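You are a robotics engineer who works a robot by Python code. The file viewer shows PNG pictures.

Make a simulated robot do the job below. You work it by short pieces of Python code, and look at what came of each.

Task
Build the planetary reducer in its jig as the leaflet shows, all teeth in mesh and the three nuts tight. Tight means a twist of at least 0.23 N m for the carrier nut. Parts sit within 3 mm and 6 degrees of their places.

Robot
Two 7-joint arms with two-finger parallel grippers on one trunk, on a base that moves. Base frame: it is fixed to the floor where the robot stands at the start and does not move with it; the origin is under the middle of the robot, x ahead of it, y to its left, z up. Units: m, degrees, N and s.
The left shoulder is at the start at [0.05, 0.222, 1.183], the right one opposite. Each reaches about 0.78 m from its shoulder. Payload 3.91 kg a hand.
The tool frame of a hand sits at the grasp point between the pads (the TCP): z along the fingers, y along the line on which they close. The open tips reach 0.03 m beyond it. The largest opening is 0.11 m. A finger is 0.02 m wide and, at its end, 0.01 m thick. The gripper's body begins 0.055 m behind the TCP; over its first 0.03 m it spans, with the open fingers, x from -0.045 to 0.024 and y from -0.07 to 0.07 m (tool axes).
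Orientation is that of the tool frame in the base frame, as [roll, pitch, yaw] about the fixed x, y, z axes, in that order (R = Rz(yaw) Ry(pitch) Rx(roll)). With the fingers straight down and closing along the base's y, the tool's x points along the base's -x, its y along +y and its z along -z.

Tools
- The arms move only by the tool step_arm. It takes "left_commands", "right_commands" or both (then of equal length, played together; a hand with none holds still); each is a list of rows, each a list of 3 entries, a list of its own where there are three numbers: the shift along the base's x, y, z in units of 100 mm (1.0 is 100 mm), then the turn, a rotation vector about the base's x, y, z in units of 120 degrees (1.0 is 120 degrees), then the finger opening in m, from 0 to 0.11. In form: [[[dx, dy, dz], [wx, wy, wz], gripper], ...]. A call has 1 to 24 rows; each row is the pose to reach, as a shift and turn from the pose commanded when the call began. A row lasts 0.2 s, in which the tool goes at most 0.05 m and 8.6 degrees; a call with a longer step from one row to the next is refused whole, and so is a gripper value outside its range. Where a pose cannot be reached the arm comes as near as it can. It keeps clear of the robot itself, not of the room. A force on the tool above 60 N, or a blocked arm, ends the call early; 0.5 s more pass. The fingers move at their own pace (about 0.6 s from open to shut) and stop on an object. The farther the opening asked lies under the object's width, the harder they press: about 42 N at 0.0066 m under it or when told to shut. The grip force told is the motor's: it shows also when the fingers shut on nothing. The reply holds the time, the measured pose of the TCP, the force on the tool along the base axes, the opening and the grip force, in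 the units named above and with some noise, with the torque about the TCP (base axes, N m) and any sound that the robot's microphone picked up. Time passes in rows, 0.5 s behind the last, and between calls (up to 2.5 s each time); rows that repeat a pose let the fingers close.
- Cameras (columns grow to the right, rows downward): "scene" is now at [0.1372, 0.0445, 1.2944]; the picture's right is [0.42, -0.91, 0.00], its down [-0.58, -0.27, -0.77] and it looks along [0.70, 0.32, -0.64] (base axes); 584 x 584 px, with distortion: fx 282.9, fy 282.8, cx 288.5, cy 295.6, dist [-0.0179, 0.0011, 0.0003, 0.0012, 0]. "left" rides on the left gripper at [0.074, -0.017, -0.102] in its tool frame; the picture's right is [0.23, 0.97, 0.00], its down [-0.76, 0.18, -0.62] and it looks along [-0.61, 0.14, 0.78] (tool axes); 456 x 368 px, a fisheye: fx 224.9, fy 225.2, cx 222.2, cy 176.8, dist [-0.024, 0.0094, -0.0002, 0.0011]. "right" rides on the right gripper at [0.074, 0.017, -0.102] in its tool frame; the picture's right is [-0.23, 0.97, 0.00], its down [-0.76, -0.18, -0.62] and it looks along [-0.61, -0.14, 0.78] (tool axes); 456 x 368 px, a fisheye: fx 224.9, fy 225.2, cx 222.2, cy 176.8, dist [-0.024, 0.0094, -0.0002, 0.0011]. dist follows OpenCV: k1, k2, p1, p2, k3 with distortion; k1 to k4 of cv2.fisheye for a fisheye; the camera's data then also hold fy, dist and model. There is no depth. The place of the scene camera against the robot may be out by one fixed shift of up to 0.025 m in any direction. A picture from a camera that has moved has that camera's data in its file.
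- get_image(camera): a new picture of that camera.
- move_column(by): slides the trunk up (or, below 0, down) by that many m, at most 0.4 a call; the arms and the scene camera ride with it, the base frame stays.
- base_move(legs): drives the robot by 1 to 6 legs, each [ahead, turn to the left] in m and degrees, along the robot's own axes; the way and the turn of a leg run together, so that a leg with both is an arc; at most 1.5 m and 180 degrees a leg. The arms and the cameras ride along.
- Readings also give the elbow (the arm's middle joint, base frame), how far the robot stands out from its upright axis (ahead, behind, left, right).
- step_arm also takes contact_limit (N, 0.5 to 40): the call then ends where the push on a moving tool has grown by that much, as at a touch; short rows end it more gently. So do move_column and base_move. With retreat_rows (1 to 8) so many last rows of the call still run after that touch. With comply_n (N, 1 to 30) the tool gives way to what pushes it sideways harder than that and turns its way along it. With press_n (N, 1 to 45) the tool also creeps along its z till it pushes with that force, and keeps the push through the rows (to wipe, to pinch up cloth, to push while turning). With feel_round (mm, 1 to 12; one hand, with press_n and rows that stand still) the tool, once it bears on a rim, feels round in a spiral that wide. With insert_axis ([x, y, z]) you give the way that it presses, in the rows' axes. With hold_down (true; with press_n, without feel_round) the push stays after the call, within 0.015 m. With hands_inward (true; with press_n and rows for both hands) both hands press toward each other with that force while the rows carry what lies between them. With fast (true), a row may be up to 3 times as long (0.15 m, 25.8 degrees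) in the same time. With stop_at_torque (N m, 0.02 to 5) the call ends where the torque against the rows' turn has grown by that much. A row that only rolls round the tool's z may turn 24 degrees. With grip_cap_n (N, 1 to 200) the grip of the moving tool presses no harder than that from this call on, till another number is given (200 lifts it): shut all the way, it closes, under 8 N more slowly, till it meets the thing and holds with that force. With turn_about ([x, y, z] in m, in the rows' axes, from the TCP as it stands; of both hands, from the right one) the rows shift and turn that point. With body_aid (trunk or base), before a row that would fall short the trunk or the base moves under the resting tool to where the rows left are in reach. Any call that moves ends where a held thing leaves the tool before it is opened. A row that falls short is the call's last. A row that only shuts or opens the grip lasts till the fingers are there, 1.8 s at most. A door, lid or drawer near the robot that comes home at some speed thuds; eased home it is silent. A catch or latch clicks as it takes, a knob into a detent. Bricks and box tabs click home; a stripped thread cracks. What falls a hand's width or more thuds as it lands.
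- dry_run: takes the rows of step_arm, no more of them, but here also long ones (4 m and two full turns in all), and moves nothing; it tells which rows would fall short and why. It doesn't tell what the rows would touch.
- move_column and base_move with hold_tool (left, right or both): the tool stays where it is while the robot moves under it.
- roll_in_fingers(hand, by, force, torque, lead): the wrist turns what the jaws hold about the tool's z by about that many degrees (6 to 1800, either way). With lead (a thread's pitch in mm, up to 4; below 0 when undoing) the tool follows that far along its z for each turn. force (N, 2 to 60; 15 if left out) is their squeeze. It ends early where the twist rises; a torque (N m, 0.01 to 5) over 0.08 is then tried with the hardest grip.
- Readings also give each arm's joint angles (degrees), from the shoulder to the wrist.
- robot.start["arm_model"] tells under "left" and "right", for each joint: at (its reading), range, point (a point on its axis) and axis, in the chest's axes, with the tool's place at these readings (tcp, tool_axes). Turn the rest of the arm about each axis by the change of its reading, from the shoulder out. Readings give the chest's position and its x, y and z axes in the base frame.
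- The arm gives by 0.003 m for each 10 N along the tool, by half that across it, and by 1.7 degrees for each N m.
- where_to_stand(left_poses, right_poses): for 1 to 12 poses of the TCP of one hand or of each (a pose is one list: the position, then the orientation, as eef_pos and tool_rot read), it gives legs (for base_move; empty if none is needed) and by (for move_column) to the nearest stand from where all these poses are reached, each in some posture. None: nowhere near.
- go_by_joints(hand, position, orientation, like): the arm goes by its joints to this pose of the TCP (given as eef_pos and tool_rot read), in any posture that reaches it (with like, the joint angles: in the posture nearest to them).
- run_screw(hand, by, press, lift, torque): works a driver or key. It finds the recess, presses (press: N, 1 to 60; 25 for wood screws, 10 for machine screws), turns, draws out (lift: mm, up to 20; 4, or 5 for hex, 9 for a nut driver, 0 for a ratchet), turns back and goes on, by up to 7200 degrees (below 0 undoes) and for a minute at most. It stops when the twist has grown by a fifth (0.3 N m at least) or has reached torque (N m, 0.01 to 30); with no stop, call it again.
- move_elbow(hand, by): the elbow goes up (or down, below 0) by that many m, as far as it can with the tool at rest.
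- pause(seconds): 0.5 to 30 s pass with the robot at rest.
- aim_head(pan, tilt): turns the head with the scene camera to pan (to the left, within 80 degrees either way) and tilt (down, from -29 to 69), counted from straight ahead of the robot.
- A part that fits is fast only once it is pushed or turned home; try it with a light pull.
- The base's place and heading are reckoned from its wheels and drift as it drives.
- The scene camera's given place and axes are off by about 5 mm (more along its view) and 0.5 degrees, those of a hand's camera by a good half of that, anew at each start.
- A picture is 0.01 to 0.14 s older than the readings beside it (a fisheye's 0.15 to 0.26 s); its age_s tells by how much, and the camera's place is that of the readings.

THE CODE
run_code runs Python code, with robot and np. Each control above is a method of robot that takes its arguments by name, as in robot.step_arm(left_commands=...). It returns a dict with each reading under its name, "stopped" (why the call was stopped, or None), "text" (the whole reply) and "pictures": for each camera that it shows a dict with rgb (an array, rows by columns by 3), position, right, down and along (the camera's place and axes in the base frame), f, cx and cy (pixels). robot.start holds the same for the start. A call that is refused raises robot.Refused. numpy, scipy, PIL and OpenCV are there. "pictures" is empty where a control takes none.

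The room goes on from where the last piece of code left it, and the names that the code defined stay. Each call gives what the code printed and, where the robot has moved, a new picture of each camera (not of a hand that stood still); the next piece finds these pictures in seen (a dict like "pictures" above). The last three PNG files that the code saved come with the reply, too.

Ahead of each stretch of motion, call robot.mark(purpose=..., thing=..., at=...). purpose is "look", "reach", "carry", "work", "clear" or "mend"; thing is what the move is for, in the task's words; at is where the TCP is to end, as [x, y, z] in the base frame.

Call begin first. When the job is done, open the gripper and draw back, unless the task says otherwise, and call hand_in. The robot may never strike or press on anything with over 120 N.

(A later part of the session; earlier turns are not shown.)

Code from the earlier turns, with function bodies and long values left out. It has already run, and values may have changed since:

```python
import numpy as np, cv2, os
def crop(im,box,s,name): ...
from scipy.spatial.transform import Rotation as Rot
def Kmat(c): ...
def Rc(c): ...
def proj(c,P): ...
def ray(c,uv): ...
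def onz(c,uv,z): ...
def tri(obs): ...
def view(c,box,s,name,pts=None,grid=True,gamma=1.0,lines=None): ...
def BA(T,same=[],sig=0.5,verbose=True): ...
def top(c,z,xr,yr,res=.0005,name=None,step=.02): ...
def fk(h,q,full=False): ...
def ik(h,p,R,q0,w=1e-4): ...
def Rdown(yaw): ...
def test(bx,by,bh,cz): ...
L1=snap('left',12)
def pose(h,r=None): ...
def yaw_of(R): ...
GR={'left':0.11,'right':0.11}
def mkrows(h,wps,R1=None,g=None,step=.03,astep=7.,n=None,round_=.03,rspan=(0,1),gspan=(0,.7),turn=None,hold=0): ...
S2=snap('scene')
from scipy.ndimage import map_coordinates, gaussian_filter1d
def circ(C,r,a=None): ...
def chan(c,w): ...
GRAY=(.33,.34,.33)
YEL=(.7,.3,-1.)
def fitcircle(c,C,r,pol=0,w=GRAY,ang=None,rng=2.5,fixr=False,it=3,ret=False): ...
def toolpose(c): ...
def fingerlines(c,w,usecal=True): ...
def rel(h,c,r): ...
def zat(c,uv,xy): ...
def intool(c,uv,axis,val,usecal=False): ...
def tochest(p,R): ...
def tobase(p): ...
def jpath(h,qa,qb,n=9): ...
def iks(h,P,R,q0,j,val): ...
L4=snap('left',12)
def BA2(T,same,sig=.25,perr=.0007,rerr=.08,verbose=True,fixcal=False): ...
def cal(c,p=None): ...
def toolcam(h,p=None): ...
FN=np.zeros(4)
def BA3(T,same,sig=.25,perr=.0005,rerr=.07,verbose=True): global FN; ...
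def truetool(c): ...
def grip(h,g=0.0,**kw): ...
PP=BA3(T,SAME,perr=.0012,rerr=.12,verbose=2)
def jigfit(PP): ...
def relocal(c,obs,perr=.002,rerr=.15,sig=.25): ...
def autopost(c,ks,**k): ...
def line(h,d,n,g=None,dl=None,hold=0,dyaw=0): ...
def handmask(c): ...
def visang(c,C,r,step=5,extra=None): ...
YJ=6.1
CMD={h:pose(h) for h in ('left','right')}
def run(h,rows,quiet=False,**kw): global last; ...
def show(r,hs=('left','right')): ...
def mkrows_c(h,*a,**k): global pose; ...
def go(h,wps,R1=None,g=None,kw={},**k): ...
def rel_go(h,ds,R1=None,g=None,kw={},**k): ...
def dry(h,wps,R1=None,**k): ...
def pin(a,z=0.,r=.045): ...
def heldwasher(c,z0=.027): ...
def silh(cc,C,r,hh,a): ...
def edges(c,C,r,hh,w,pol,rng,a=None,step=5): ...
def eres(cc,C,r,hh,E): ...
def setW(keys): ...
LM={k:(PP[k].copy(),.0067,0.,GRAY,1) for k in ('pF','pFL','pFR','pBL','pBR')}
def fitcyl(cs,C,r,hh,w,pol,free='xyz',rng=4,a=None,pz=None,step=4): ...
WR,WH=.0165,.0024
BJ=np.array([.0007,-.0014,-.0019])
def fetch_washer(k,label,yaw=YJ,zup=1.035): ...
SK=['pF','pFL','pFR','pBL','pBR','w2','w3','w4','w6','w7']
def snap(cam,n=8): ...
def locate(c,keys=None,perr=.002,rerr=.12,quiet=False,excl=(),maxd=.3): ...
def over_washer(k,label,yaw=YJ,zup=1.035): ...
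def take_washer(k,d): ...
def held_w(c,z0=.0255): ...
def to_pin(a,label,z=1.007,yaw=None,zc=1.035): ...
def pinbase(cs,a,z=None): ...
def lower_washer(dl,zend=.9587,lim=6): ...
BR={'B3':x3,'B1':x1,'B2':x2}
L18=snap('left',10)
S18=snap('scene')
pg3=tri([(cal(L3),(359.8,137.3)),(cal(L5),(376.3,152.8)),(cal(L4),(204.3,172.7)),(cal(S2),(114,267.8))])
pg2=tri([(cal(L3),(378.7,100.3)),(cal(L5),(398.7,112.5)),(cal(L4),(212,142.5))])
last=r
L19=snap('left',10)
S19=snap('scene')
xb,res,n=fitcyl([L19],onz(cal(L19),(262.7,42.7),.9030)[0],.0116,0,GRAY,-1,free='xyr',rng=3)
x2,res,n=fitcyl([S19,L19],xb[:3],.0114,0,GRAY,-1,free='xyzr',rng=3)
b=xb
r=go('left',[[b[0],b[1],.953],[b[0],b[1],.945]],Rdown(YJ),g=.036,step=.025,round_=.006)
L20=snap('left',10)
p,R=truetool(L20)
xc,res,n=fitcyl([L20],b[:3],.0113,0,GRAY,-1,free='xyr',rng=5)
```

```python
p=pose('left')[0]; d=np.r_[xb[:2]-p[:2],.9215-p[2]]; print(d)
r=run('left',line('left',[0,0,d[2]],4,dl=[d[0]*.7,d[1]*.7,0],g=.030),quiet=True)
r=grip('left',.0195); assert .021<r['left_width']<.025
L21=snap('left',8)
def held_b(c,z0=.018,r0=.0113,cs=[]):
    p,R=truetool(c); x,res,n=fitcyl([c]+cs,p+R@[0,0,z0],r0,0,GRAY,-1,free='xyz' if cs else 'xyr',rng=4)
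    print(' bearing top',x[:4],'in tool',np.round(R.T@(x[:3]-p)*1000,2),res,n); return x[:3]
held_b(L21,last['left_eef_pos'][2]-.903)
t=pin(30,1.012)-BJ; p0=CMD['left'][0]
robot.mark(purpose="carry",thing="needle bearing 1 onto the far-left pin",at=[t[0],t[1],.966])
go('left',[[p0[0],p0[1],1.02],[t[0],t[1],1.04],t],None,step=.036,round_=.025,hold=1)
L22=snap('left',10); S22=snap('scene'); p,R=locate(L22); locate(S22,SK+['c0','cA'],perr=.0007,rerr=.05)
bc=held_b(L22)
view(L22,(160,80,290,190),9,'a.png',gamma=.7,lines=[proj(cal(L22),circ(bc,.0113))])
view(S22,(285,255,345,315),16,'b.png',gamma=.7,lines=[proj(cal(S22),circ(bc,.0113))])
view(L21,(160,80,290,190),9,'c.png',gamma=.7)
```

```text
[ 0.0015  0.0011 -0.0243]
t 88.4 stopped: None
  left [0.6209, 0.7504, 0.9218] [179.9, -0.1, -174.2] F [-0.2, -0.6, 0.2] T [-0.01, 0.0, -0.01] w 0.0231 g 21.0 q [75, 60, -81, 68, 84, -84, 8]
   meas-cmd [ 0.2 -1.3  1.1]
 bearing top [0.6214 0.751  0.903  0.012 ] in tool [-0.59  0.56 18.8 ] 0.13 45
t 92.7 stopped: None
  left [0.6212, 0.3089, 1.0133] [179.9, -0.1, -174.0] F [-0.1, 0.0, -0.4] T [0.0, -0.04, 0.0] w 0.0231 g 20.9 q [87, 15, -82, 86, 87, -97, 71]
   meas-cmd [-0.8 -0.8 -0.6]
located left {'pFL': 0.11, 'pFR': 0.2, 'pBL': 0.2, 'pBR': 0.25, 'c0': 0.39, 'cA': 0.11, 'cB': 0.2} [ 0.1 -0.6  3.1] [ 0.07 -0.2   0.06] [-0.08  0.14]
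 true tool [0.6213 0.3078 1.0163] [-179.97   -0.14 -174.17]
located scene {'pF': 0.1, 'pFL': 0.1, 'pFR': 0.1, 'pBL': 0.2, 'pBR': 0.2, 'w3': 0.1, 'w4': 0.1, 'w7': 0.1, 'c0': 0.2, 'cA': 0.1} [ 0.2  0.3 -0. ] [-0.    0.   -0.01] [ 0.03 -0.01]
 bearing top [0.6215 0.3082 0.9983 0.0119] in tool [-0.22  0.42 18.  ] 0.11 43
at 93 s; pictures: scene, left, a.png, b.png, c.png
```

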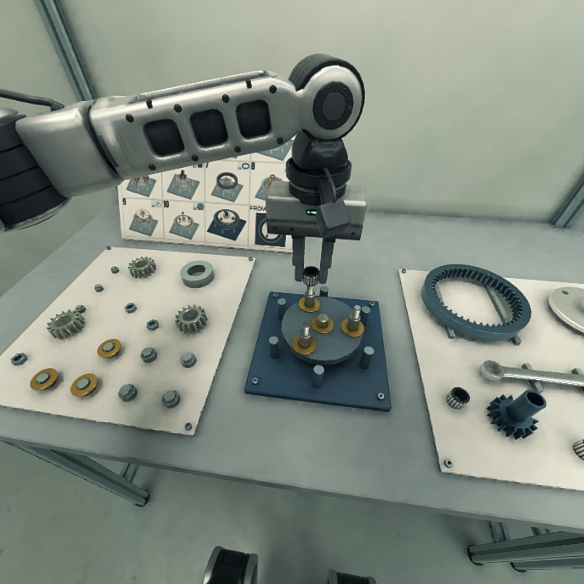

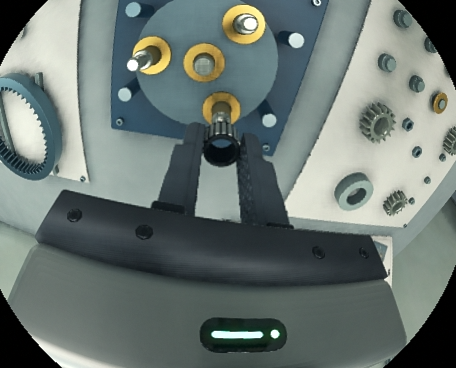

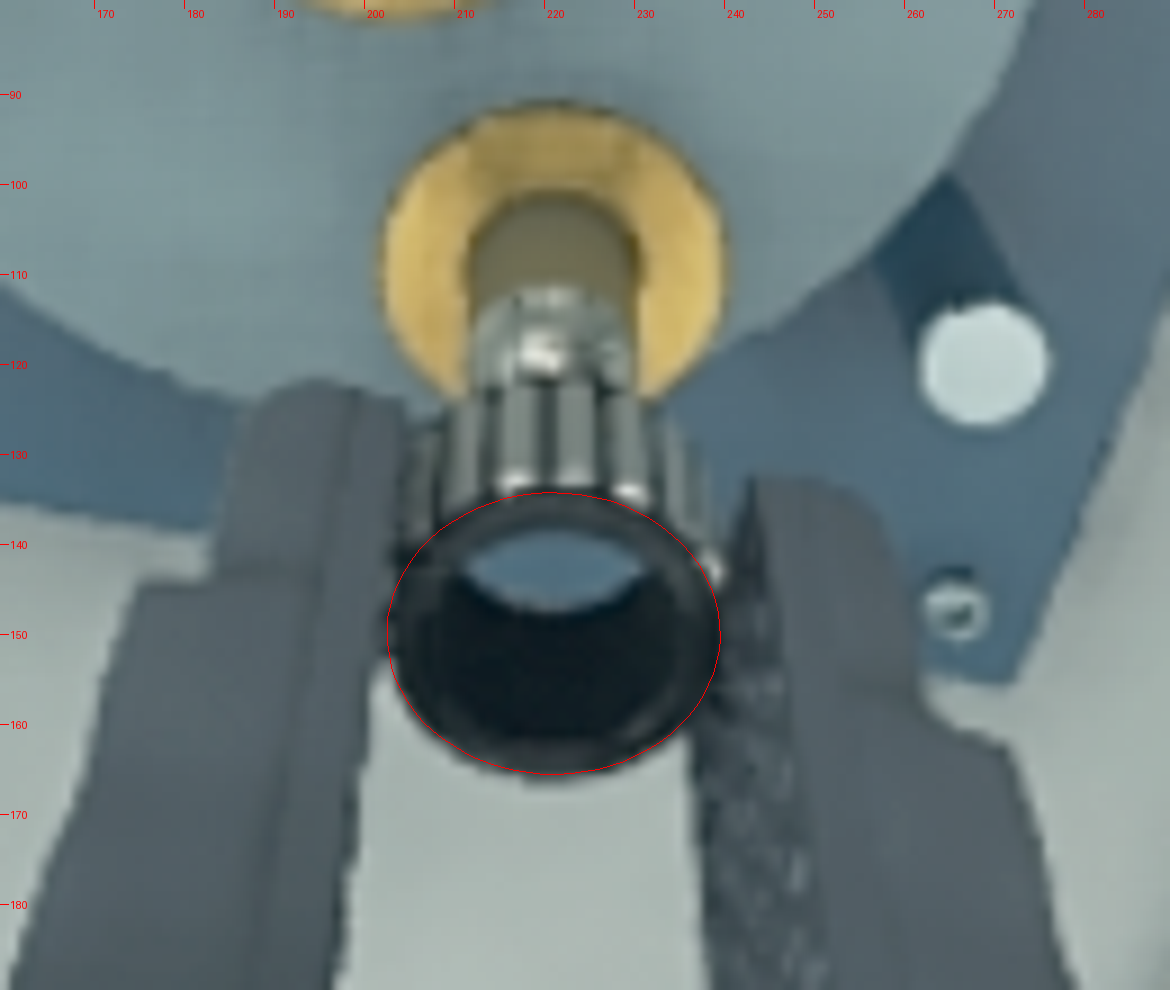

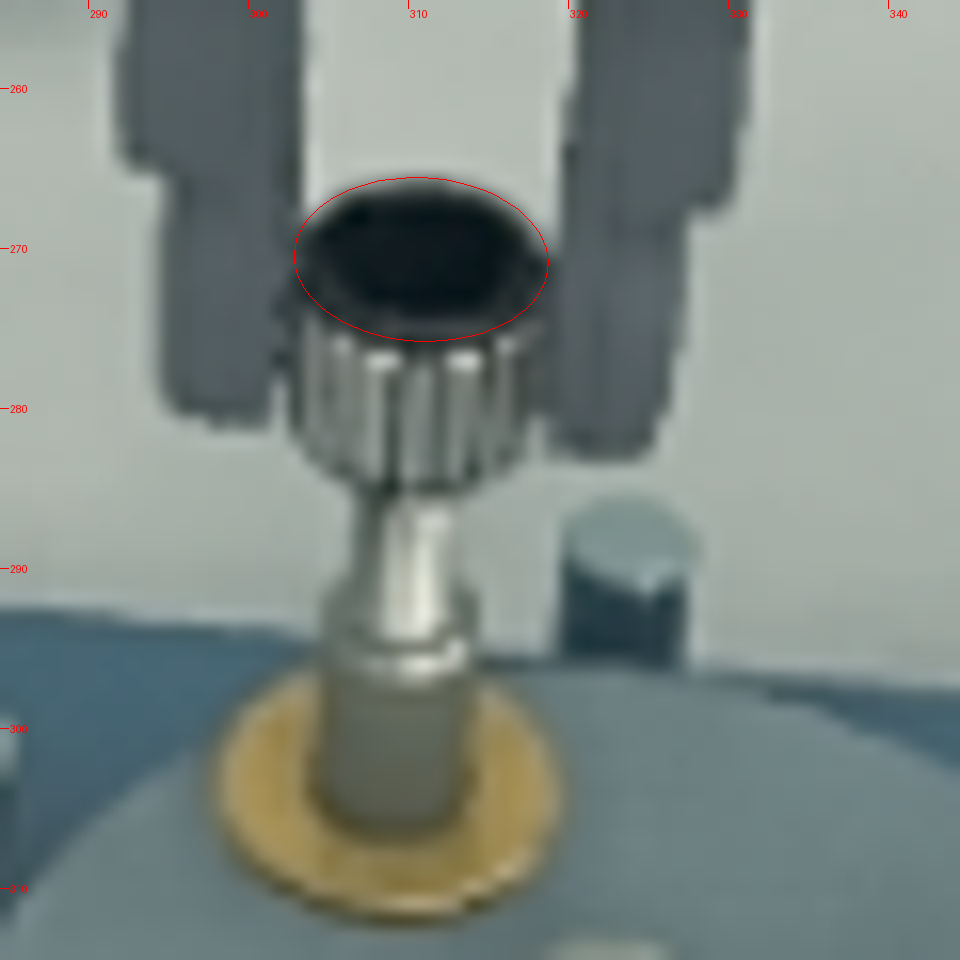

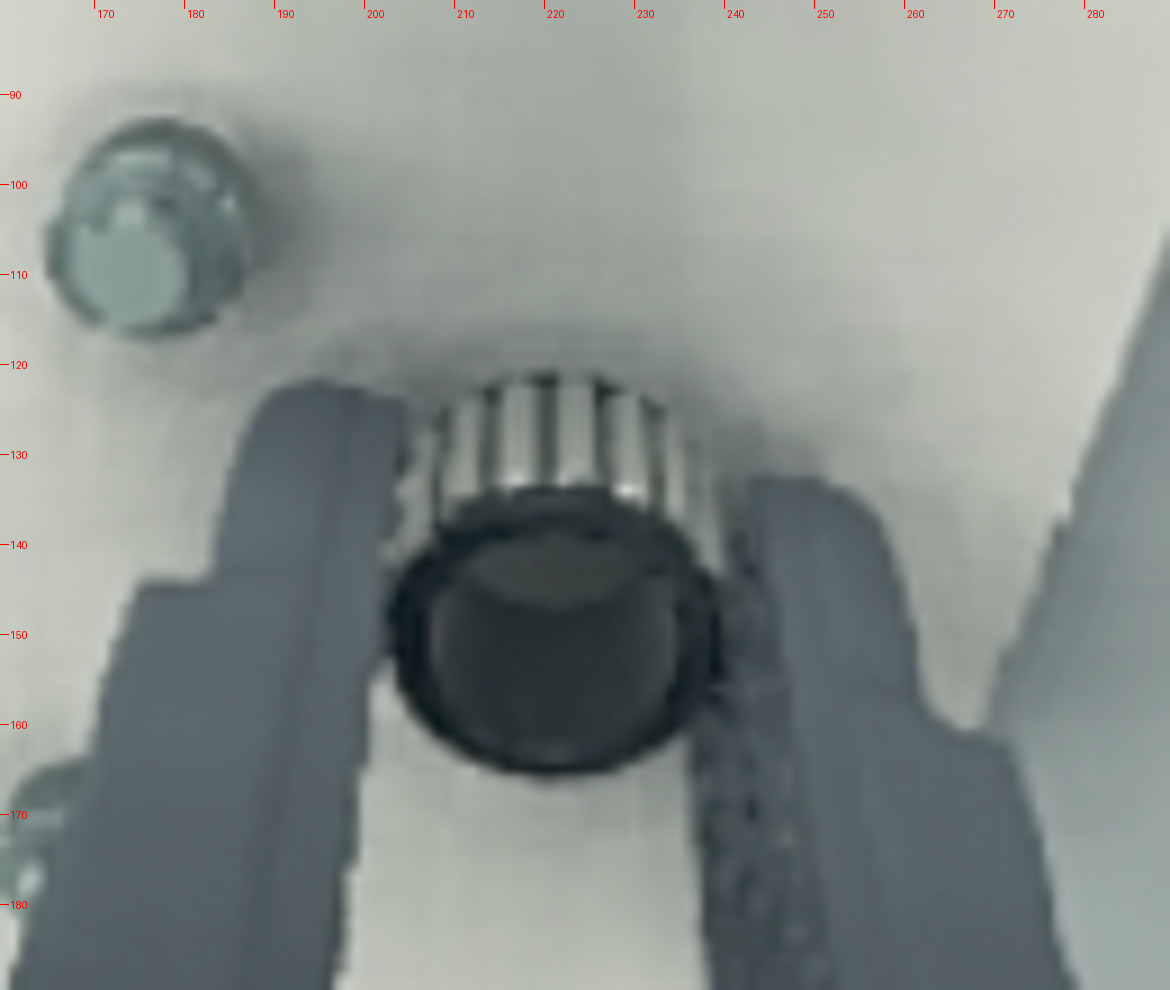

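```python
r=run('left',line('left',[0,0,-.050],11,dl=[.0006,0.0001,0]),contact_limit=6)
L23=snap('left',8); locate(L23); view(L23,(160,90,300,200),7,'a.png',gamma=.7)
```

```text
t 95.2 stopped: None
  left [0.6232, 0.3089, 0.9661] [179.9, -0.1, -174.0] F [1.3, 0.3, 2.1] T [0.0, 0.01, -0.03] w 0.0231 g 20.9 q [82, 15, -85, 86, 82, -93, 71]
   meas-cmd [ 0.6 -0.9  2.2]
located left {'pFL': 0.21, 'pFR': 0.18, 'pBL': 0.45, 'pBR': 0.12, 'cA': 0.22, 'cB': 0.49} [ 0.3 -0.4  1.6] [ 0.02 -0.18  0.1 ] [-0.07  0.23]
 true tool [0.6236 0.3081 0.9677] [ 179.98   -0.1  -174.2 ]
at 95 s; pictures: scene, left, a.png
```

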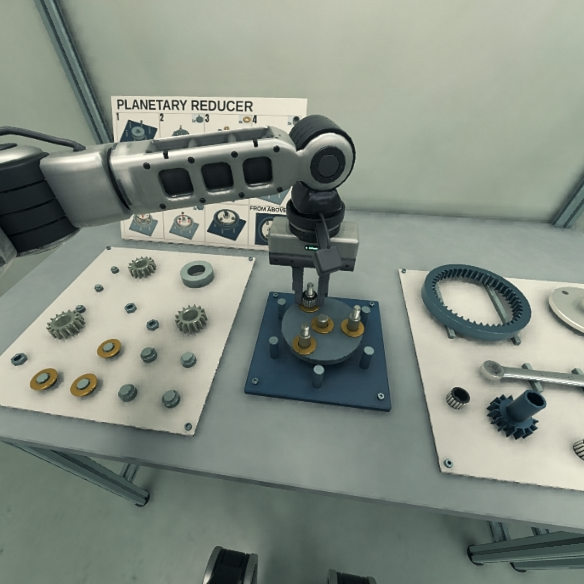

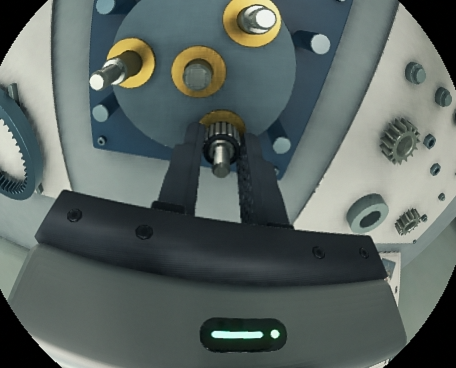

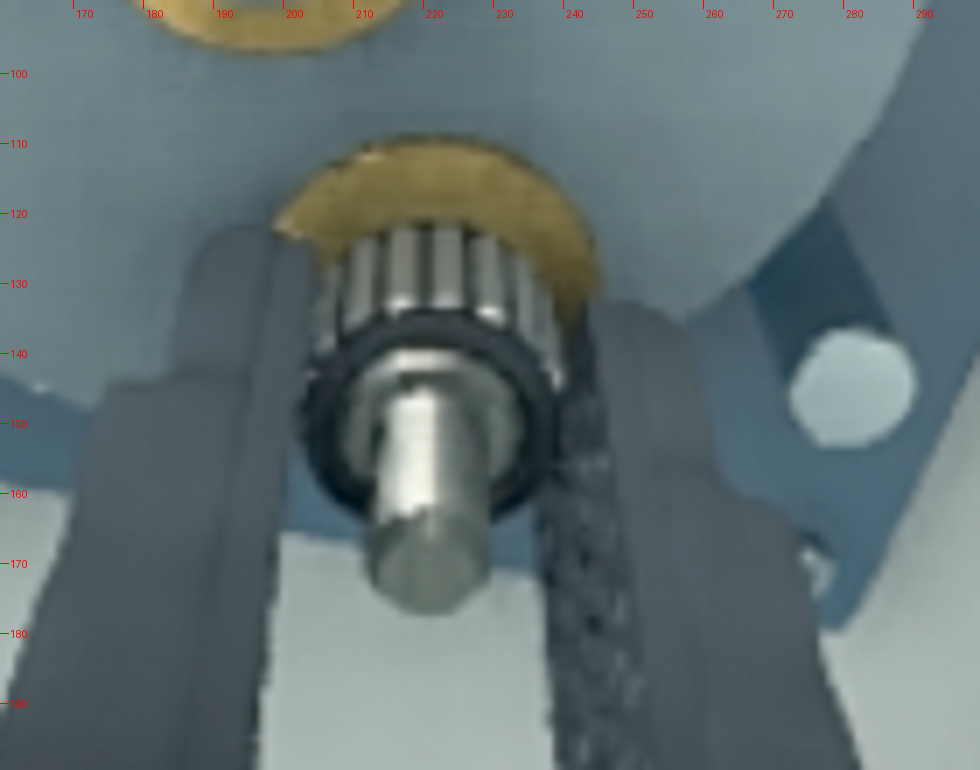

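```python
PL={}
for k,uv in (('P1',(189.5,314.5)),('P2',(141,263.7)),('P3',(63,320.5))):
    PL[k]=onz(cal(S2),uv,.903)[0]; print(k,PL[k])
locate(L4,['w4','w7']) if 0 else None
top(L4,.903,(.45,.53),(.66,.74),.0001,'a.png',.01)
top(L19,.903,(.635,.715),(.625,.705),.0001,'b.png',.01)
top(L22,.903,(.52,.60),(.45,.53),.0001,'c.png',.01);
```

```text
P1 [0.5747 0.5013 0.903 ]
P2 [0.676  0.6638 0.903 ]
P3 [0.5126 0.7028 0.903 ]
at 95 s; pictures: a.png, b.png, c.png
```

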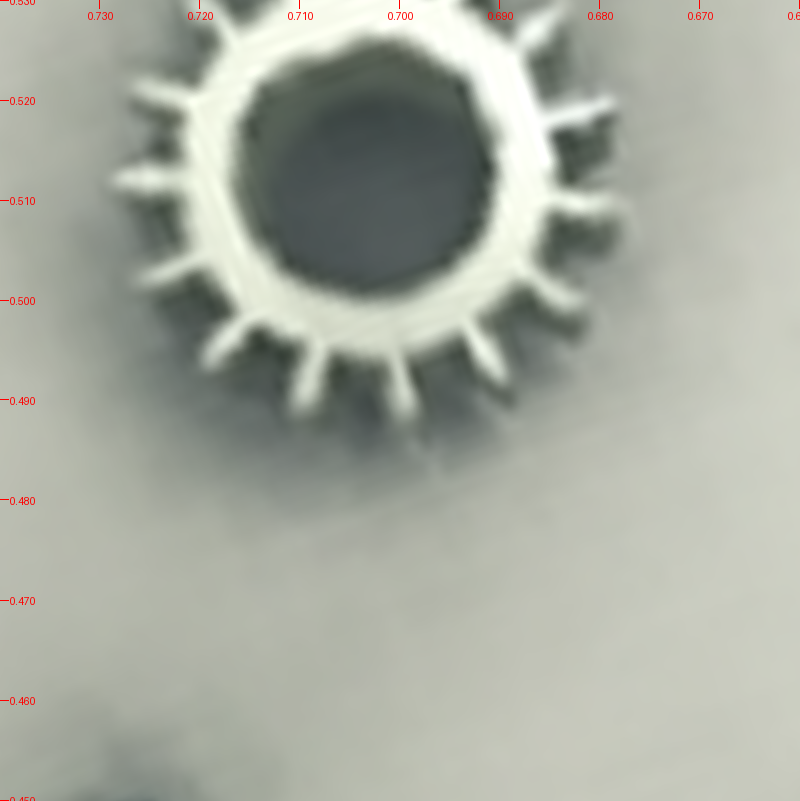

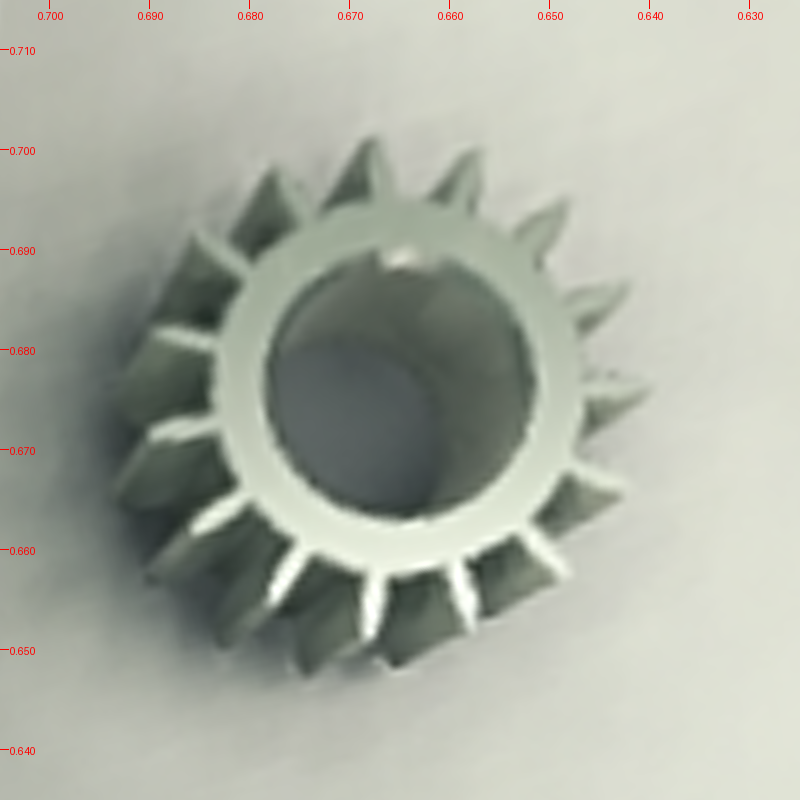

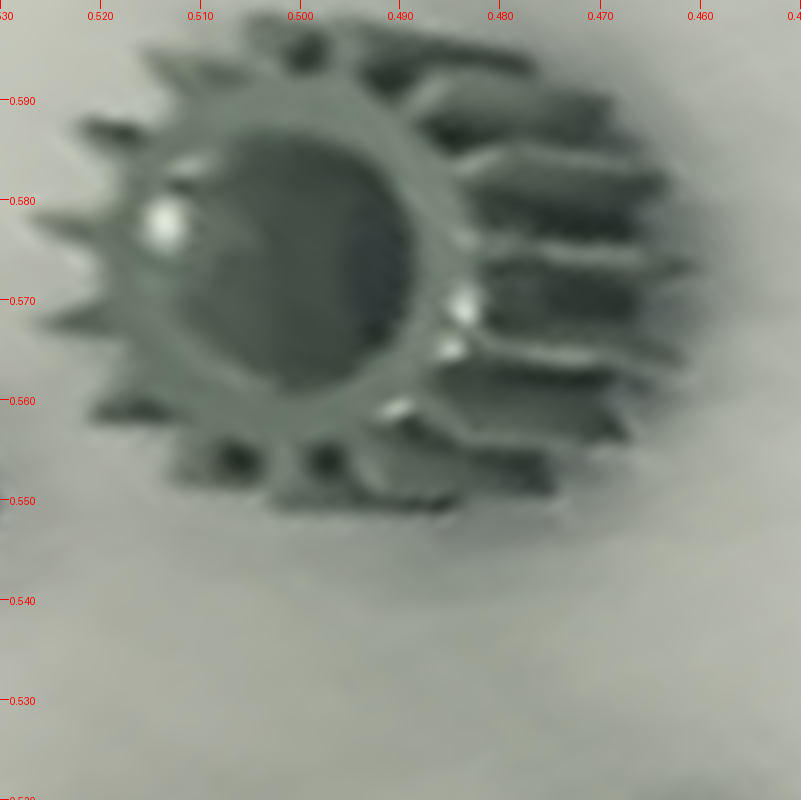

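```python
def run2(rl,rr,quiet=False,**kw):
    global last
    n=max(len(rl),len(rr)); rl=rl+[rl[-1]]*(n-len(rl)); rr=rr+[rr[-1]]*(n-len(rr))
    r=robot.step_arm(left_commands=rl,right_commands=rr,**kw); last=r
    for h,rows in (('left',rl),('right',rr)):
        GR[h]=rows[-1][2]
        if r['stopped'] or any(k in kw for k in('press_n','comply_n','turn_about')): CMD[h]=pose(h)
        else: CMD[h]=(CMD[h][0]+np.array(rows[-1][0])/10,Rot.from_rotvec(np.radians(np.array(rows[-1][1])*120)).as_matrix()@CMD[h][1])
    if not quiet: show(r); print('   meas-cmd',[np.round((pose(h)[0]-CMD[h][0])*1000,1) for h in CMD])
    return r
def phase(c,C,r0=.0195,r1=.024,N=15,show_=False,w=GRAY):
    """angle (mod pitch) of the bright ridges on plane z=C[2]"""
    a=np.arange(0,360,1.); rs=np.linspace(r0,r1,6); im=chan(c,w)
    if 'mask' not in c: c['mask']=handmask(c)
    pr=[];ok=np.ones(len(a),bool)
    for r in rs:
        u=proj(cal(c),circ(C,r,a)); pr.append(map_coordinates(im,[u[:,1],u[:,0]],order=3,mode='nearest')); ok&=map_coordinates(c['mask'],[u[:,1],u[:,0]],order=0,cval=1)==0
    pr=np.mean(pr,0); pr=pr-gaussian_filter1d(pr,360/N*.6,mode='wrap'); pr[~ok]=0
    z=(pr*np.exp(1j*N*np.radians(a))).sum(); return (np.degrees(np.angle(z))/N)%(360/N),np.abs(z)/max(ok.sum(),1)
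PL={'P1':np.array([.5738,.5002,.903]),'P2':np.array([.6765,.6650,.903]),'P3':np.array([.5130,.7033,.903])}
print(phase(L4,PL['P3']),phase(L19,PL['P2']),phase(L4,PL['P1']),phase(L1,PL['P3']))
robot.mark(purpose="clear",thing="needle bearing 1",at=[0.623,0.309,1.03])
grip('left',.032,quiet=True)
b=BR['B1']; robot.mark(purpose="reach",thing="needle bearing 2 (right hand), planet 1 (left hand)",at=[b[0],b[1],.921])
p0=CMD['left'][0]; q=PL['P1']
rl=mkrows_c('left',[[p0[0],p0[1],1.035],[q[0],q[1],1.02],[q[0],q[1],.955]],Rdown(YJ),g=.064,gspan=(.35,1),step=.03,round_=.025,hold=1)
rr=mkrows_c('right',[[b[0],b[1],1.02],[b[0],b[1],.946]],Rdown(YJ),g=.034,gspan=(.1,1),n=len(rl)-1,round_=.03,hold=1)
r=run2(rl,rr)
R24=snap('right',10); L24=snap('left',10); S24=snap('scene')
view(R24,(0,0,456,240),3,'a.png',pts=proj(cal(R24),[PP[k] for k in PP]),lines=[proj(cal(R24),circ(b[:3],b[3]))])
view(L24,(0,0,456,240),3,'b.png',pts=proj(cal(L24),[PP[k] for k in PP]),lines=[proj(cal(L24),circ(q[:3],.0132))])
```

```text
(np.float64(21.280950198297482), np.float64(24.008556193712437)) (np.float64(4.905421419006188), np.float64(13.847918676323824)) (np.float64(7.777042787571992), np.float64(13.136362794648354)) (np.float64(20.901369554204997), np.float64(11.635262625538331))
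t 99.5 stopped: None
  left [0.5736, 0.4988, 0.9554] [-180.0, -0.1, -174.2] F [-0.3, 0.4, 0.1] T [0.03, 0.03, -0.01] w 0.064 g 0.0 q [77, 50, -81, 108, 82, -91, 57]
  right [0.5304, 0.0871, 0.9461] [-179.9, 0.2, -174.0] F [0.0, 0.6, 0.2] T [-0.03, 0.02, -0.02] w 0.0342 g 0.2 q [82, 57, -92, 127, -99, 86, -110]
   meas-cmd [array([-0.2, -1.4,  0.4]), array([-0.3,  0.6,  0.1])]
at 100 s; pictures: scene, right, left, a.png, b.png
```

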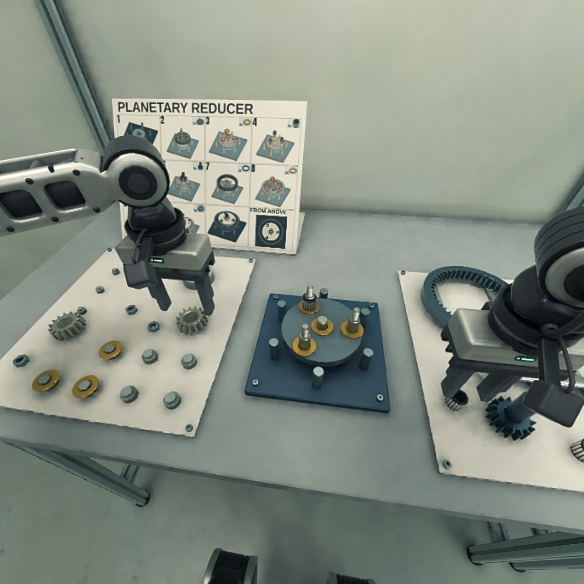

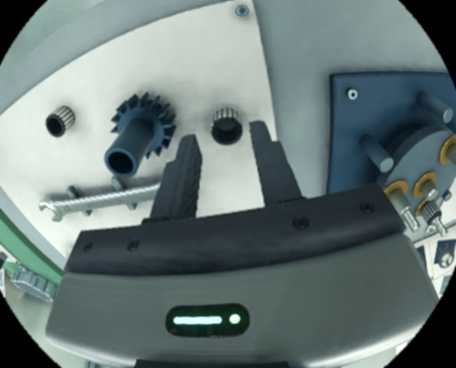

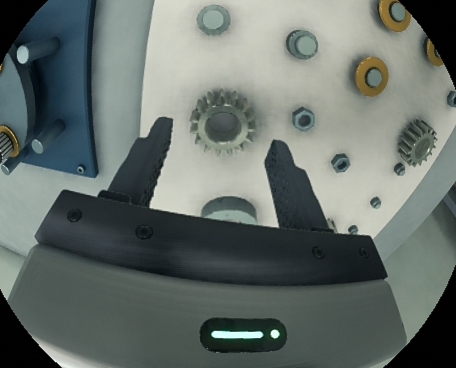

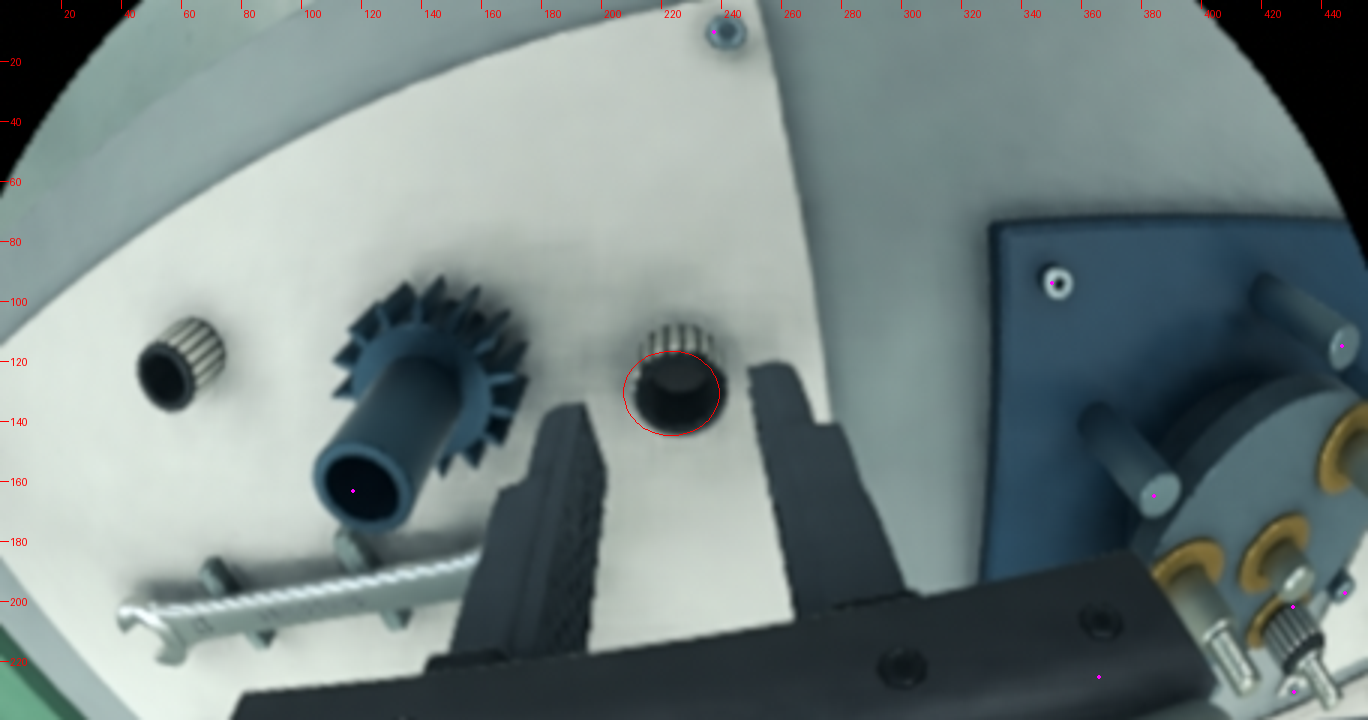

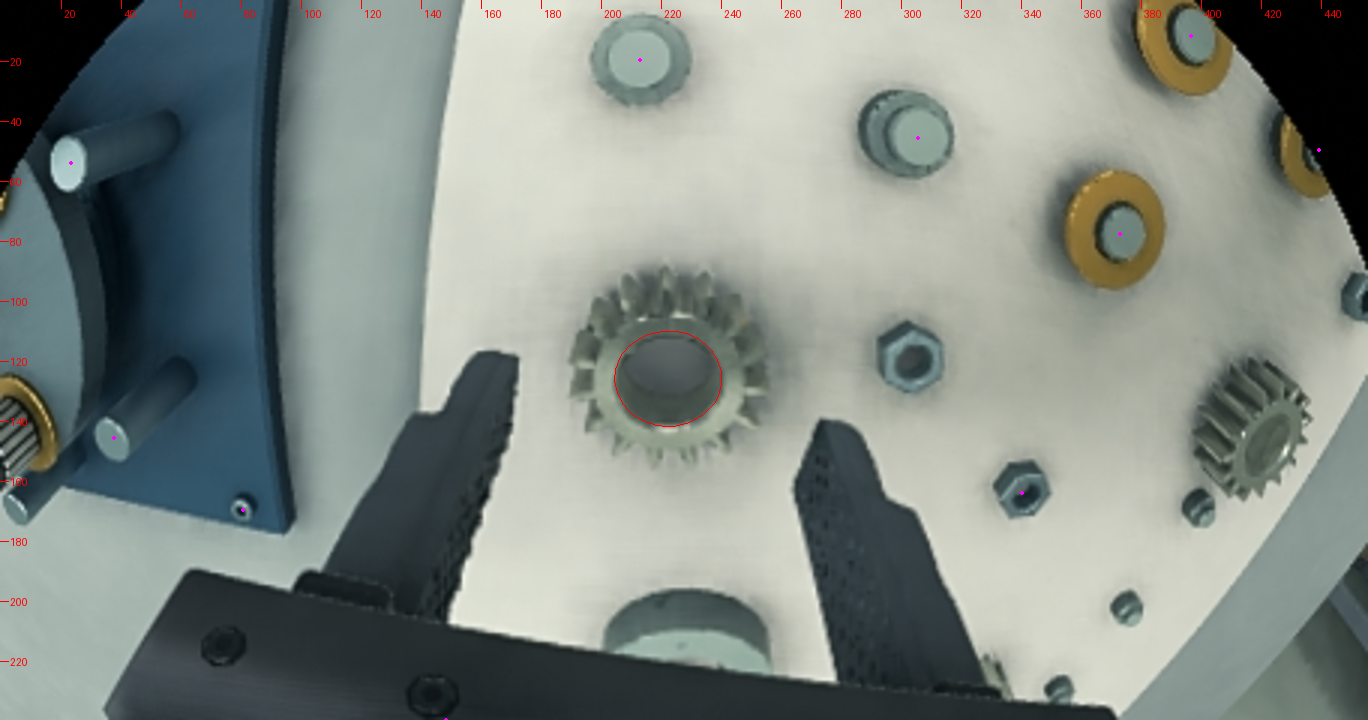

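```python
view(R24,(170,95,290,185),10,'a.png',gamma=.6)
obs24=[(PP['RmNL'],(241.7,10.2)),(PP['JNR'],(352.4,94)),(PP['pFR'],(385.7,164.3)),(PP['pF'],(447.2,115.3)),(PP['sunT'],(120,162))]
print(relocal(R24,obs24))
p,R=truetool(R24); print(p)
xb,res,n=fitcyl([R24],BR['B1'][:3],.0113,0,GRAY,-1,free='xyr',rng=4); print(xb,res,n,R.T@(xb[:3]-p))
tc=toolcam('right'); w=.0342
print(proj(tc,[[FN[0]+sx*(.01+FN[1]),sy*(w/2+.0005+FN[2]),.03+FN[3]] for sx,sy in((1,1),(1,-1),(-1,-1))]))
```

```text
(array([ 0.2, -2.7,  0.4]), array([ 0.04,  0.21, -0.13]), np.float64(0.38))
[0.5305 0.0848 0.9465]
[0.5313 0.0865 0.9021 0.0114 0.    ] 0.19 90 [-0.0008  0.0015  0.0443]
[[248.4438 122.192 ]
 [193.7506 133.6708]
 [201.8898 157.4581]]
at 100 s; pictures: a.png
```

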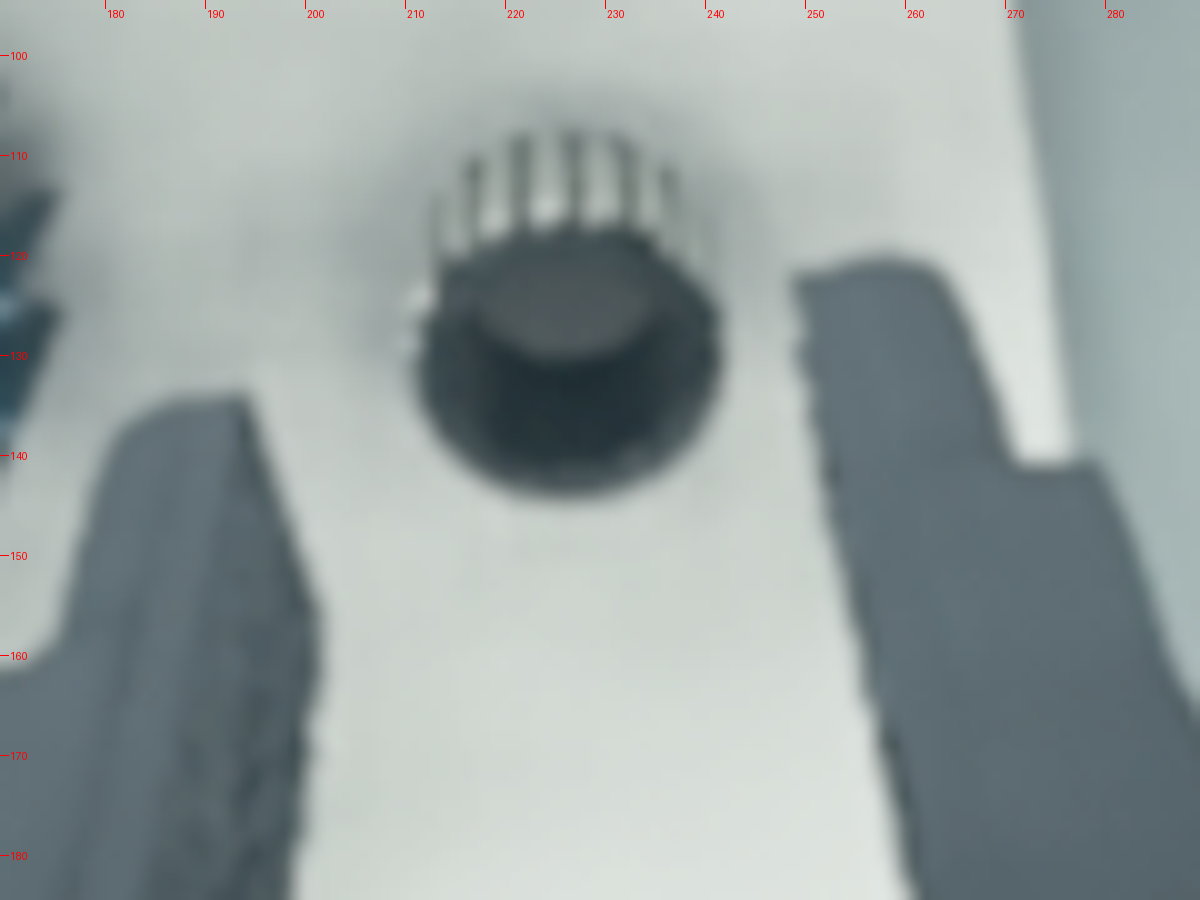

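```python
locate(S24,SK+['c0','cA'],perr=.0007,rerr=.05)
x,res,n=fitcyl([S24,L22],pin(270,.9295),WR+.0001,WH,YEL,1,rng=2,free='xy'); print(x,res); LM['cC']=(x[:3],WR+.0001,WH,YEL,1); del LM['cB']
r=run('right',line('right',[0,0,-.0255],4,dl=[.0006,.0015,0],g=.030),quiet=True)
r=grip('right',.0195); assert .021<r['right_width']<.025
BJR=np.array([0,-.002,0.])
t=pin(150,1.012)-BJR; p0=CMD['right'][0]
robot.mark(purpose="carry",thing="needle bearing 2 onto the near-left pin",at=[t[0],t[1],.966])
go('right',[[p0[0],p0[1],1.03],[t[0],t[1],1.04],t],None,step=.032,round_=.025,hold=1)
R25=snap('right',10); S25=snap('scene'); p,R=locate(R25); locate(S25,SK+['c0','cC'],perr=.0007,rerr=.05)
bc=held_b(R25,.0185); print((pin(150)-bc)[:2]*1000)
view(R25,(100,20,330,200),6,'a.png',gamma=.7,lines=[proj(cal(R25),circ(bc,.0115))]+[proj(cal(R25),circ(v[0],v[1])) for v in LM.values()])
view(S25,(270,275,350,355),12,'b.png',gamma=.7,lines=[proj(cal(S25),circ(bc,.0115))])
```

```text
located scene {'pF': 0.1, 'pFL': 0.1, 'pFR': 0.1, 'pBL': 0.1, 'pBR': 0.1, 'w3': 0.1, 'w4': 0.1, 'w7': 0.1, 'c0': 0.3, 'cA': 0.1} [0.1 0.2 0.1] [-0.    0.01  0.  ] [ 0.05 -0.01]
[0.5912 0.2369 0.9295 0.0166 0.0024] 0.1
t 101.3 stopped: None
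  right [0.532, 0.0879, 0.9215] [-179.9, 0.2, -174.0] F [-0.5, 0.1, 0.6] T [0.0, 0.02, -0.03] w 0.023 g 20.6 q [79, 56, -94, 126, -103, 83, -110]
   meas-cmd [ 0.7 -0.1  1. ]
t 104.5 stopped: None
  right [0.5452, 0.3033, 1.0118] [-179.9, 0.2, -174.0] F [-0.8, 0.3, -0.2] T [0.06, -0.01, 0.01] w 0.023 g 21.0 q [92, 13, -89, 101, -88, 91, -93]
   meas-cmd [ 0.   1.3 -0.2]
located right {'pF': 0.1, 'pFL': 0.1, 'pFR': 0.1, 'cA': 0.2, 'cC': 0.3} [-0.2 -1.8  0.9] [ 0.03  0.04 -0.05] [0.07 0.19]
 true tool [0.5449 0.3016 1.0126] [-179.91    0.17 -173.93]
located scene {'pF': 0.1, 'pFL': 0.1, 'pFR': 0.1, 'pBL': 0.2, 'pBR': 0.15, 'w3': 0.1, 'w4': 0.1, 'w7': 0.1, 'c0': 0.2, 'cC': 0.1} [0.1 0.2 0.1] [-0.01  0.01 -0.01] [0.07 0.  ]
 bearing top [0.5452 0.3016 0.9941 0.0116] in tool [-0.18  0.08 18.5 ] 0.3 39
[-0.0123 -1.602 ]
at 105 s; pictures: scene, right, a.png, b.png
```

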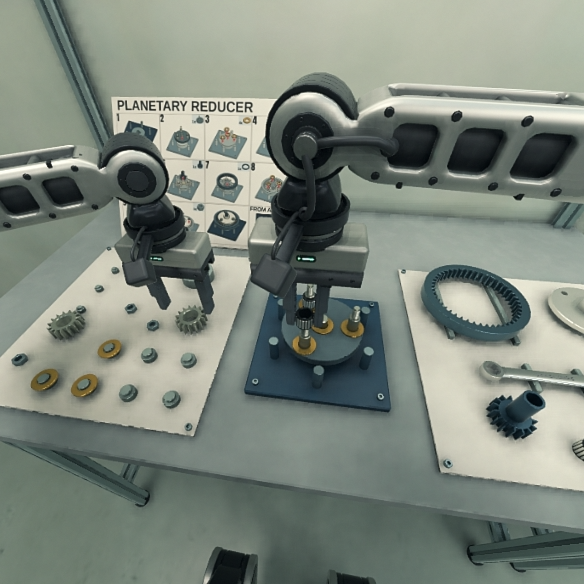

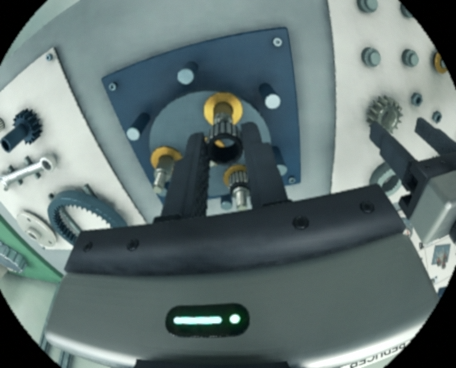

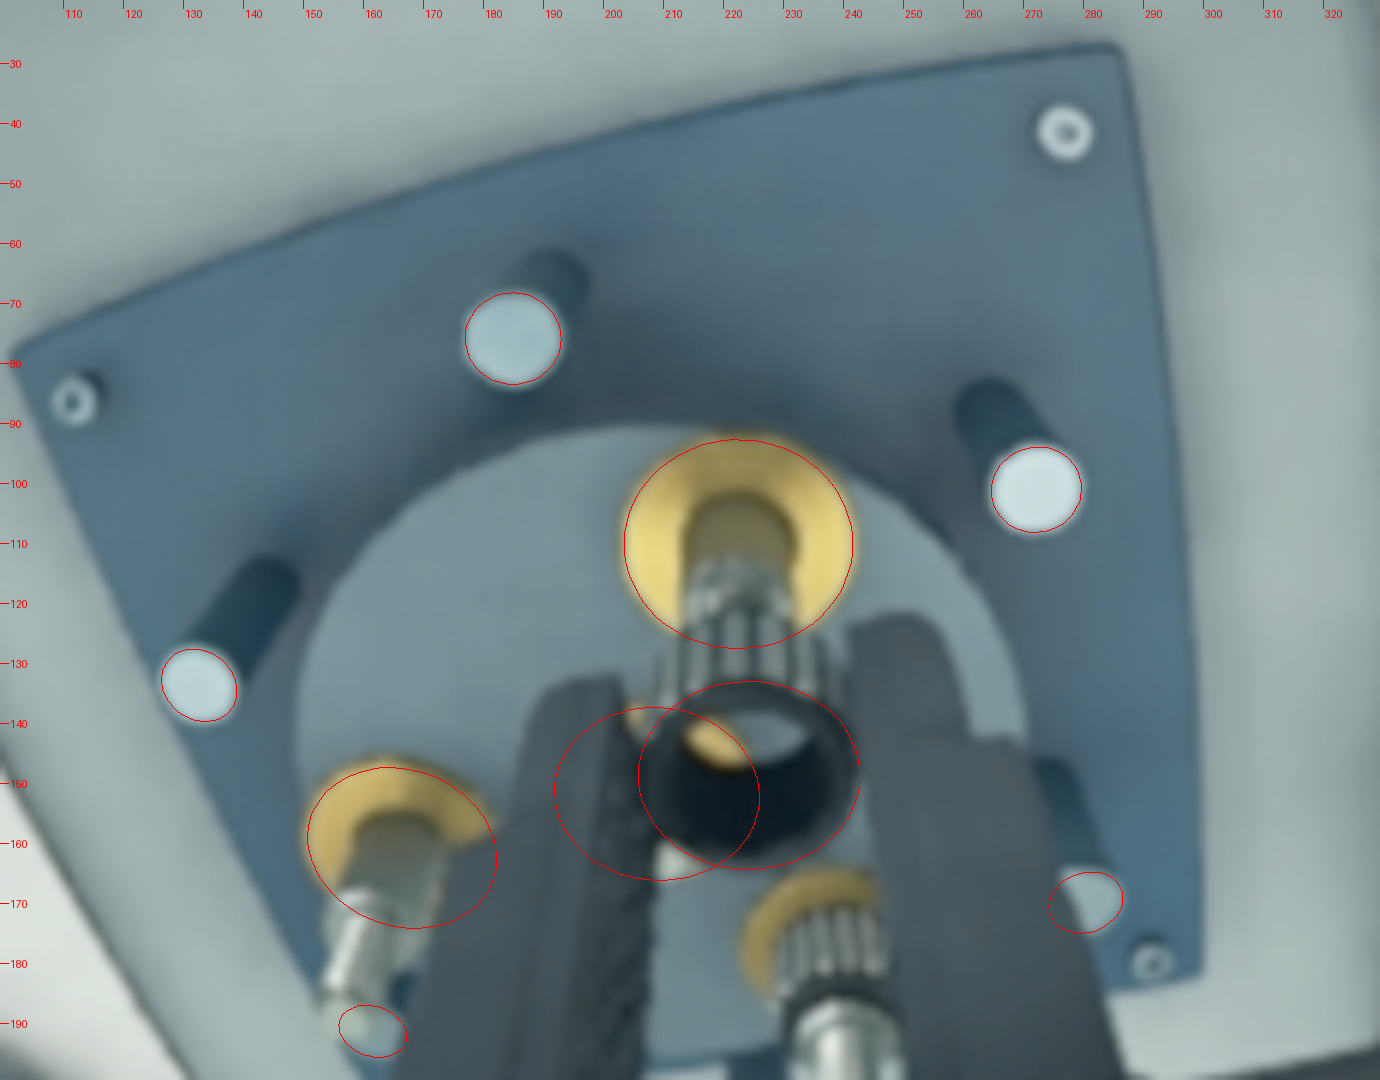

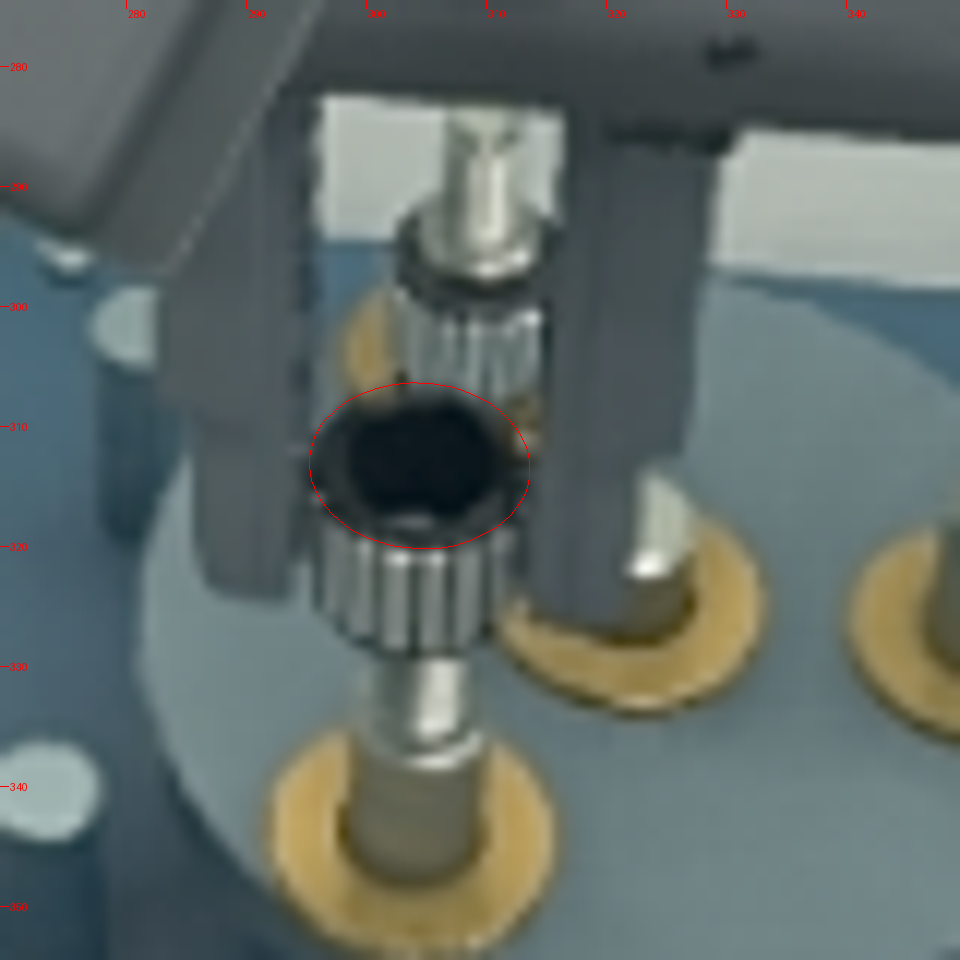

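```python
r=run('right',line('right',[0,0,-.0475],11,dl=[0,-.0010,0]),contact_limit=6)
c=snap('right',8); locate(c); view(c,(160,90,300,200),6,'b.png',gamma=.7)
if r['right_eef_pos'][2]<.969:
    del LM['cA']
    robot.mark(purpose="clear",thing="needle bearing 2",at=[0.545,0.30,1.03])
    grip('right',.032,quiet=True)
    b=BR['B2']; robot.mark(purpose="reach",thing="needle bearing 3",at=[b[0],b[1],.921])
    p0=CMD['right'][0]
    go('right',[[p0[0],p0[1],1.035],[b[0],b[1]+.002,1.025],[b[0],b[1]+.002,.946]],Rdown(YJ),g=.034,step=.034,round_=.025,hold=1)
    R26=snap('right',10); S26=snap('scene')
    view(R26,(0,0,456,240),3,'a.png',pts=proj(cal(R26),[PP[k] for k in PP]),lines=[proj(cal(R26),circ(b[:3],b[3]))])
```

```text
t 107.0 stopped: None
  right [0.5452, 0.3008, 0.9661] [-179.9, 0.2, -174.0] F [-0.4, 0.8, 0.9] T [0.06, 0.03, 0.0] w 0.023 g 20.7 q [88, 13, -93, 101, -93, 87, -93]
   meas-cmd [ 0.  -0.2  1.6]
located right {'pF': 0.1, 'pFL': 0.1, 'pFR': 0.2, 'cC': 0.31} [ 0.1 -0.7  1. ] [ 0.04  0.07 -0.09] [-0.    0.12]
 true tool [0.5452 0.3002 0.9671] [-179.91    0.16 -173.89]
t 111.6 stopped: None
  right [0.4994, -0.0539, 0.9463] [-180.0, 0.0, -173.8] F [0.3, 0.3, -0.1] T [0.01, 0.01, 0.0] w 0.0341 g 0.1 q [79, 88, -90, 132, -98, 82, -136]
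   meas-cmd [ 0.9 -0.6  0.3]
at 112 s; pictures: scene, right, b.png, a.png
```

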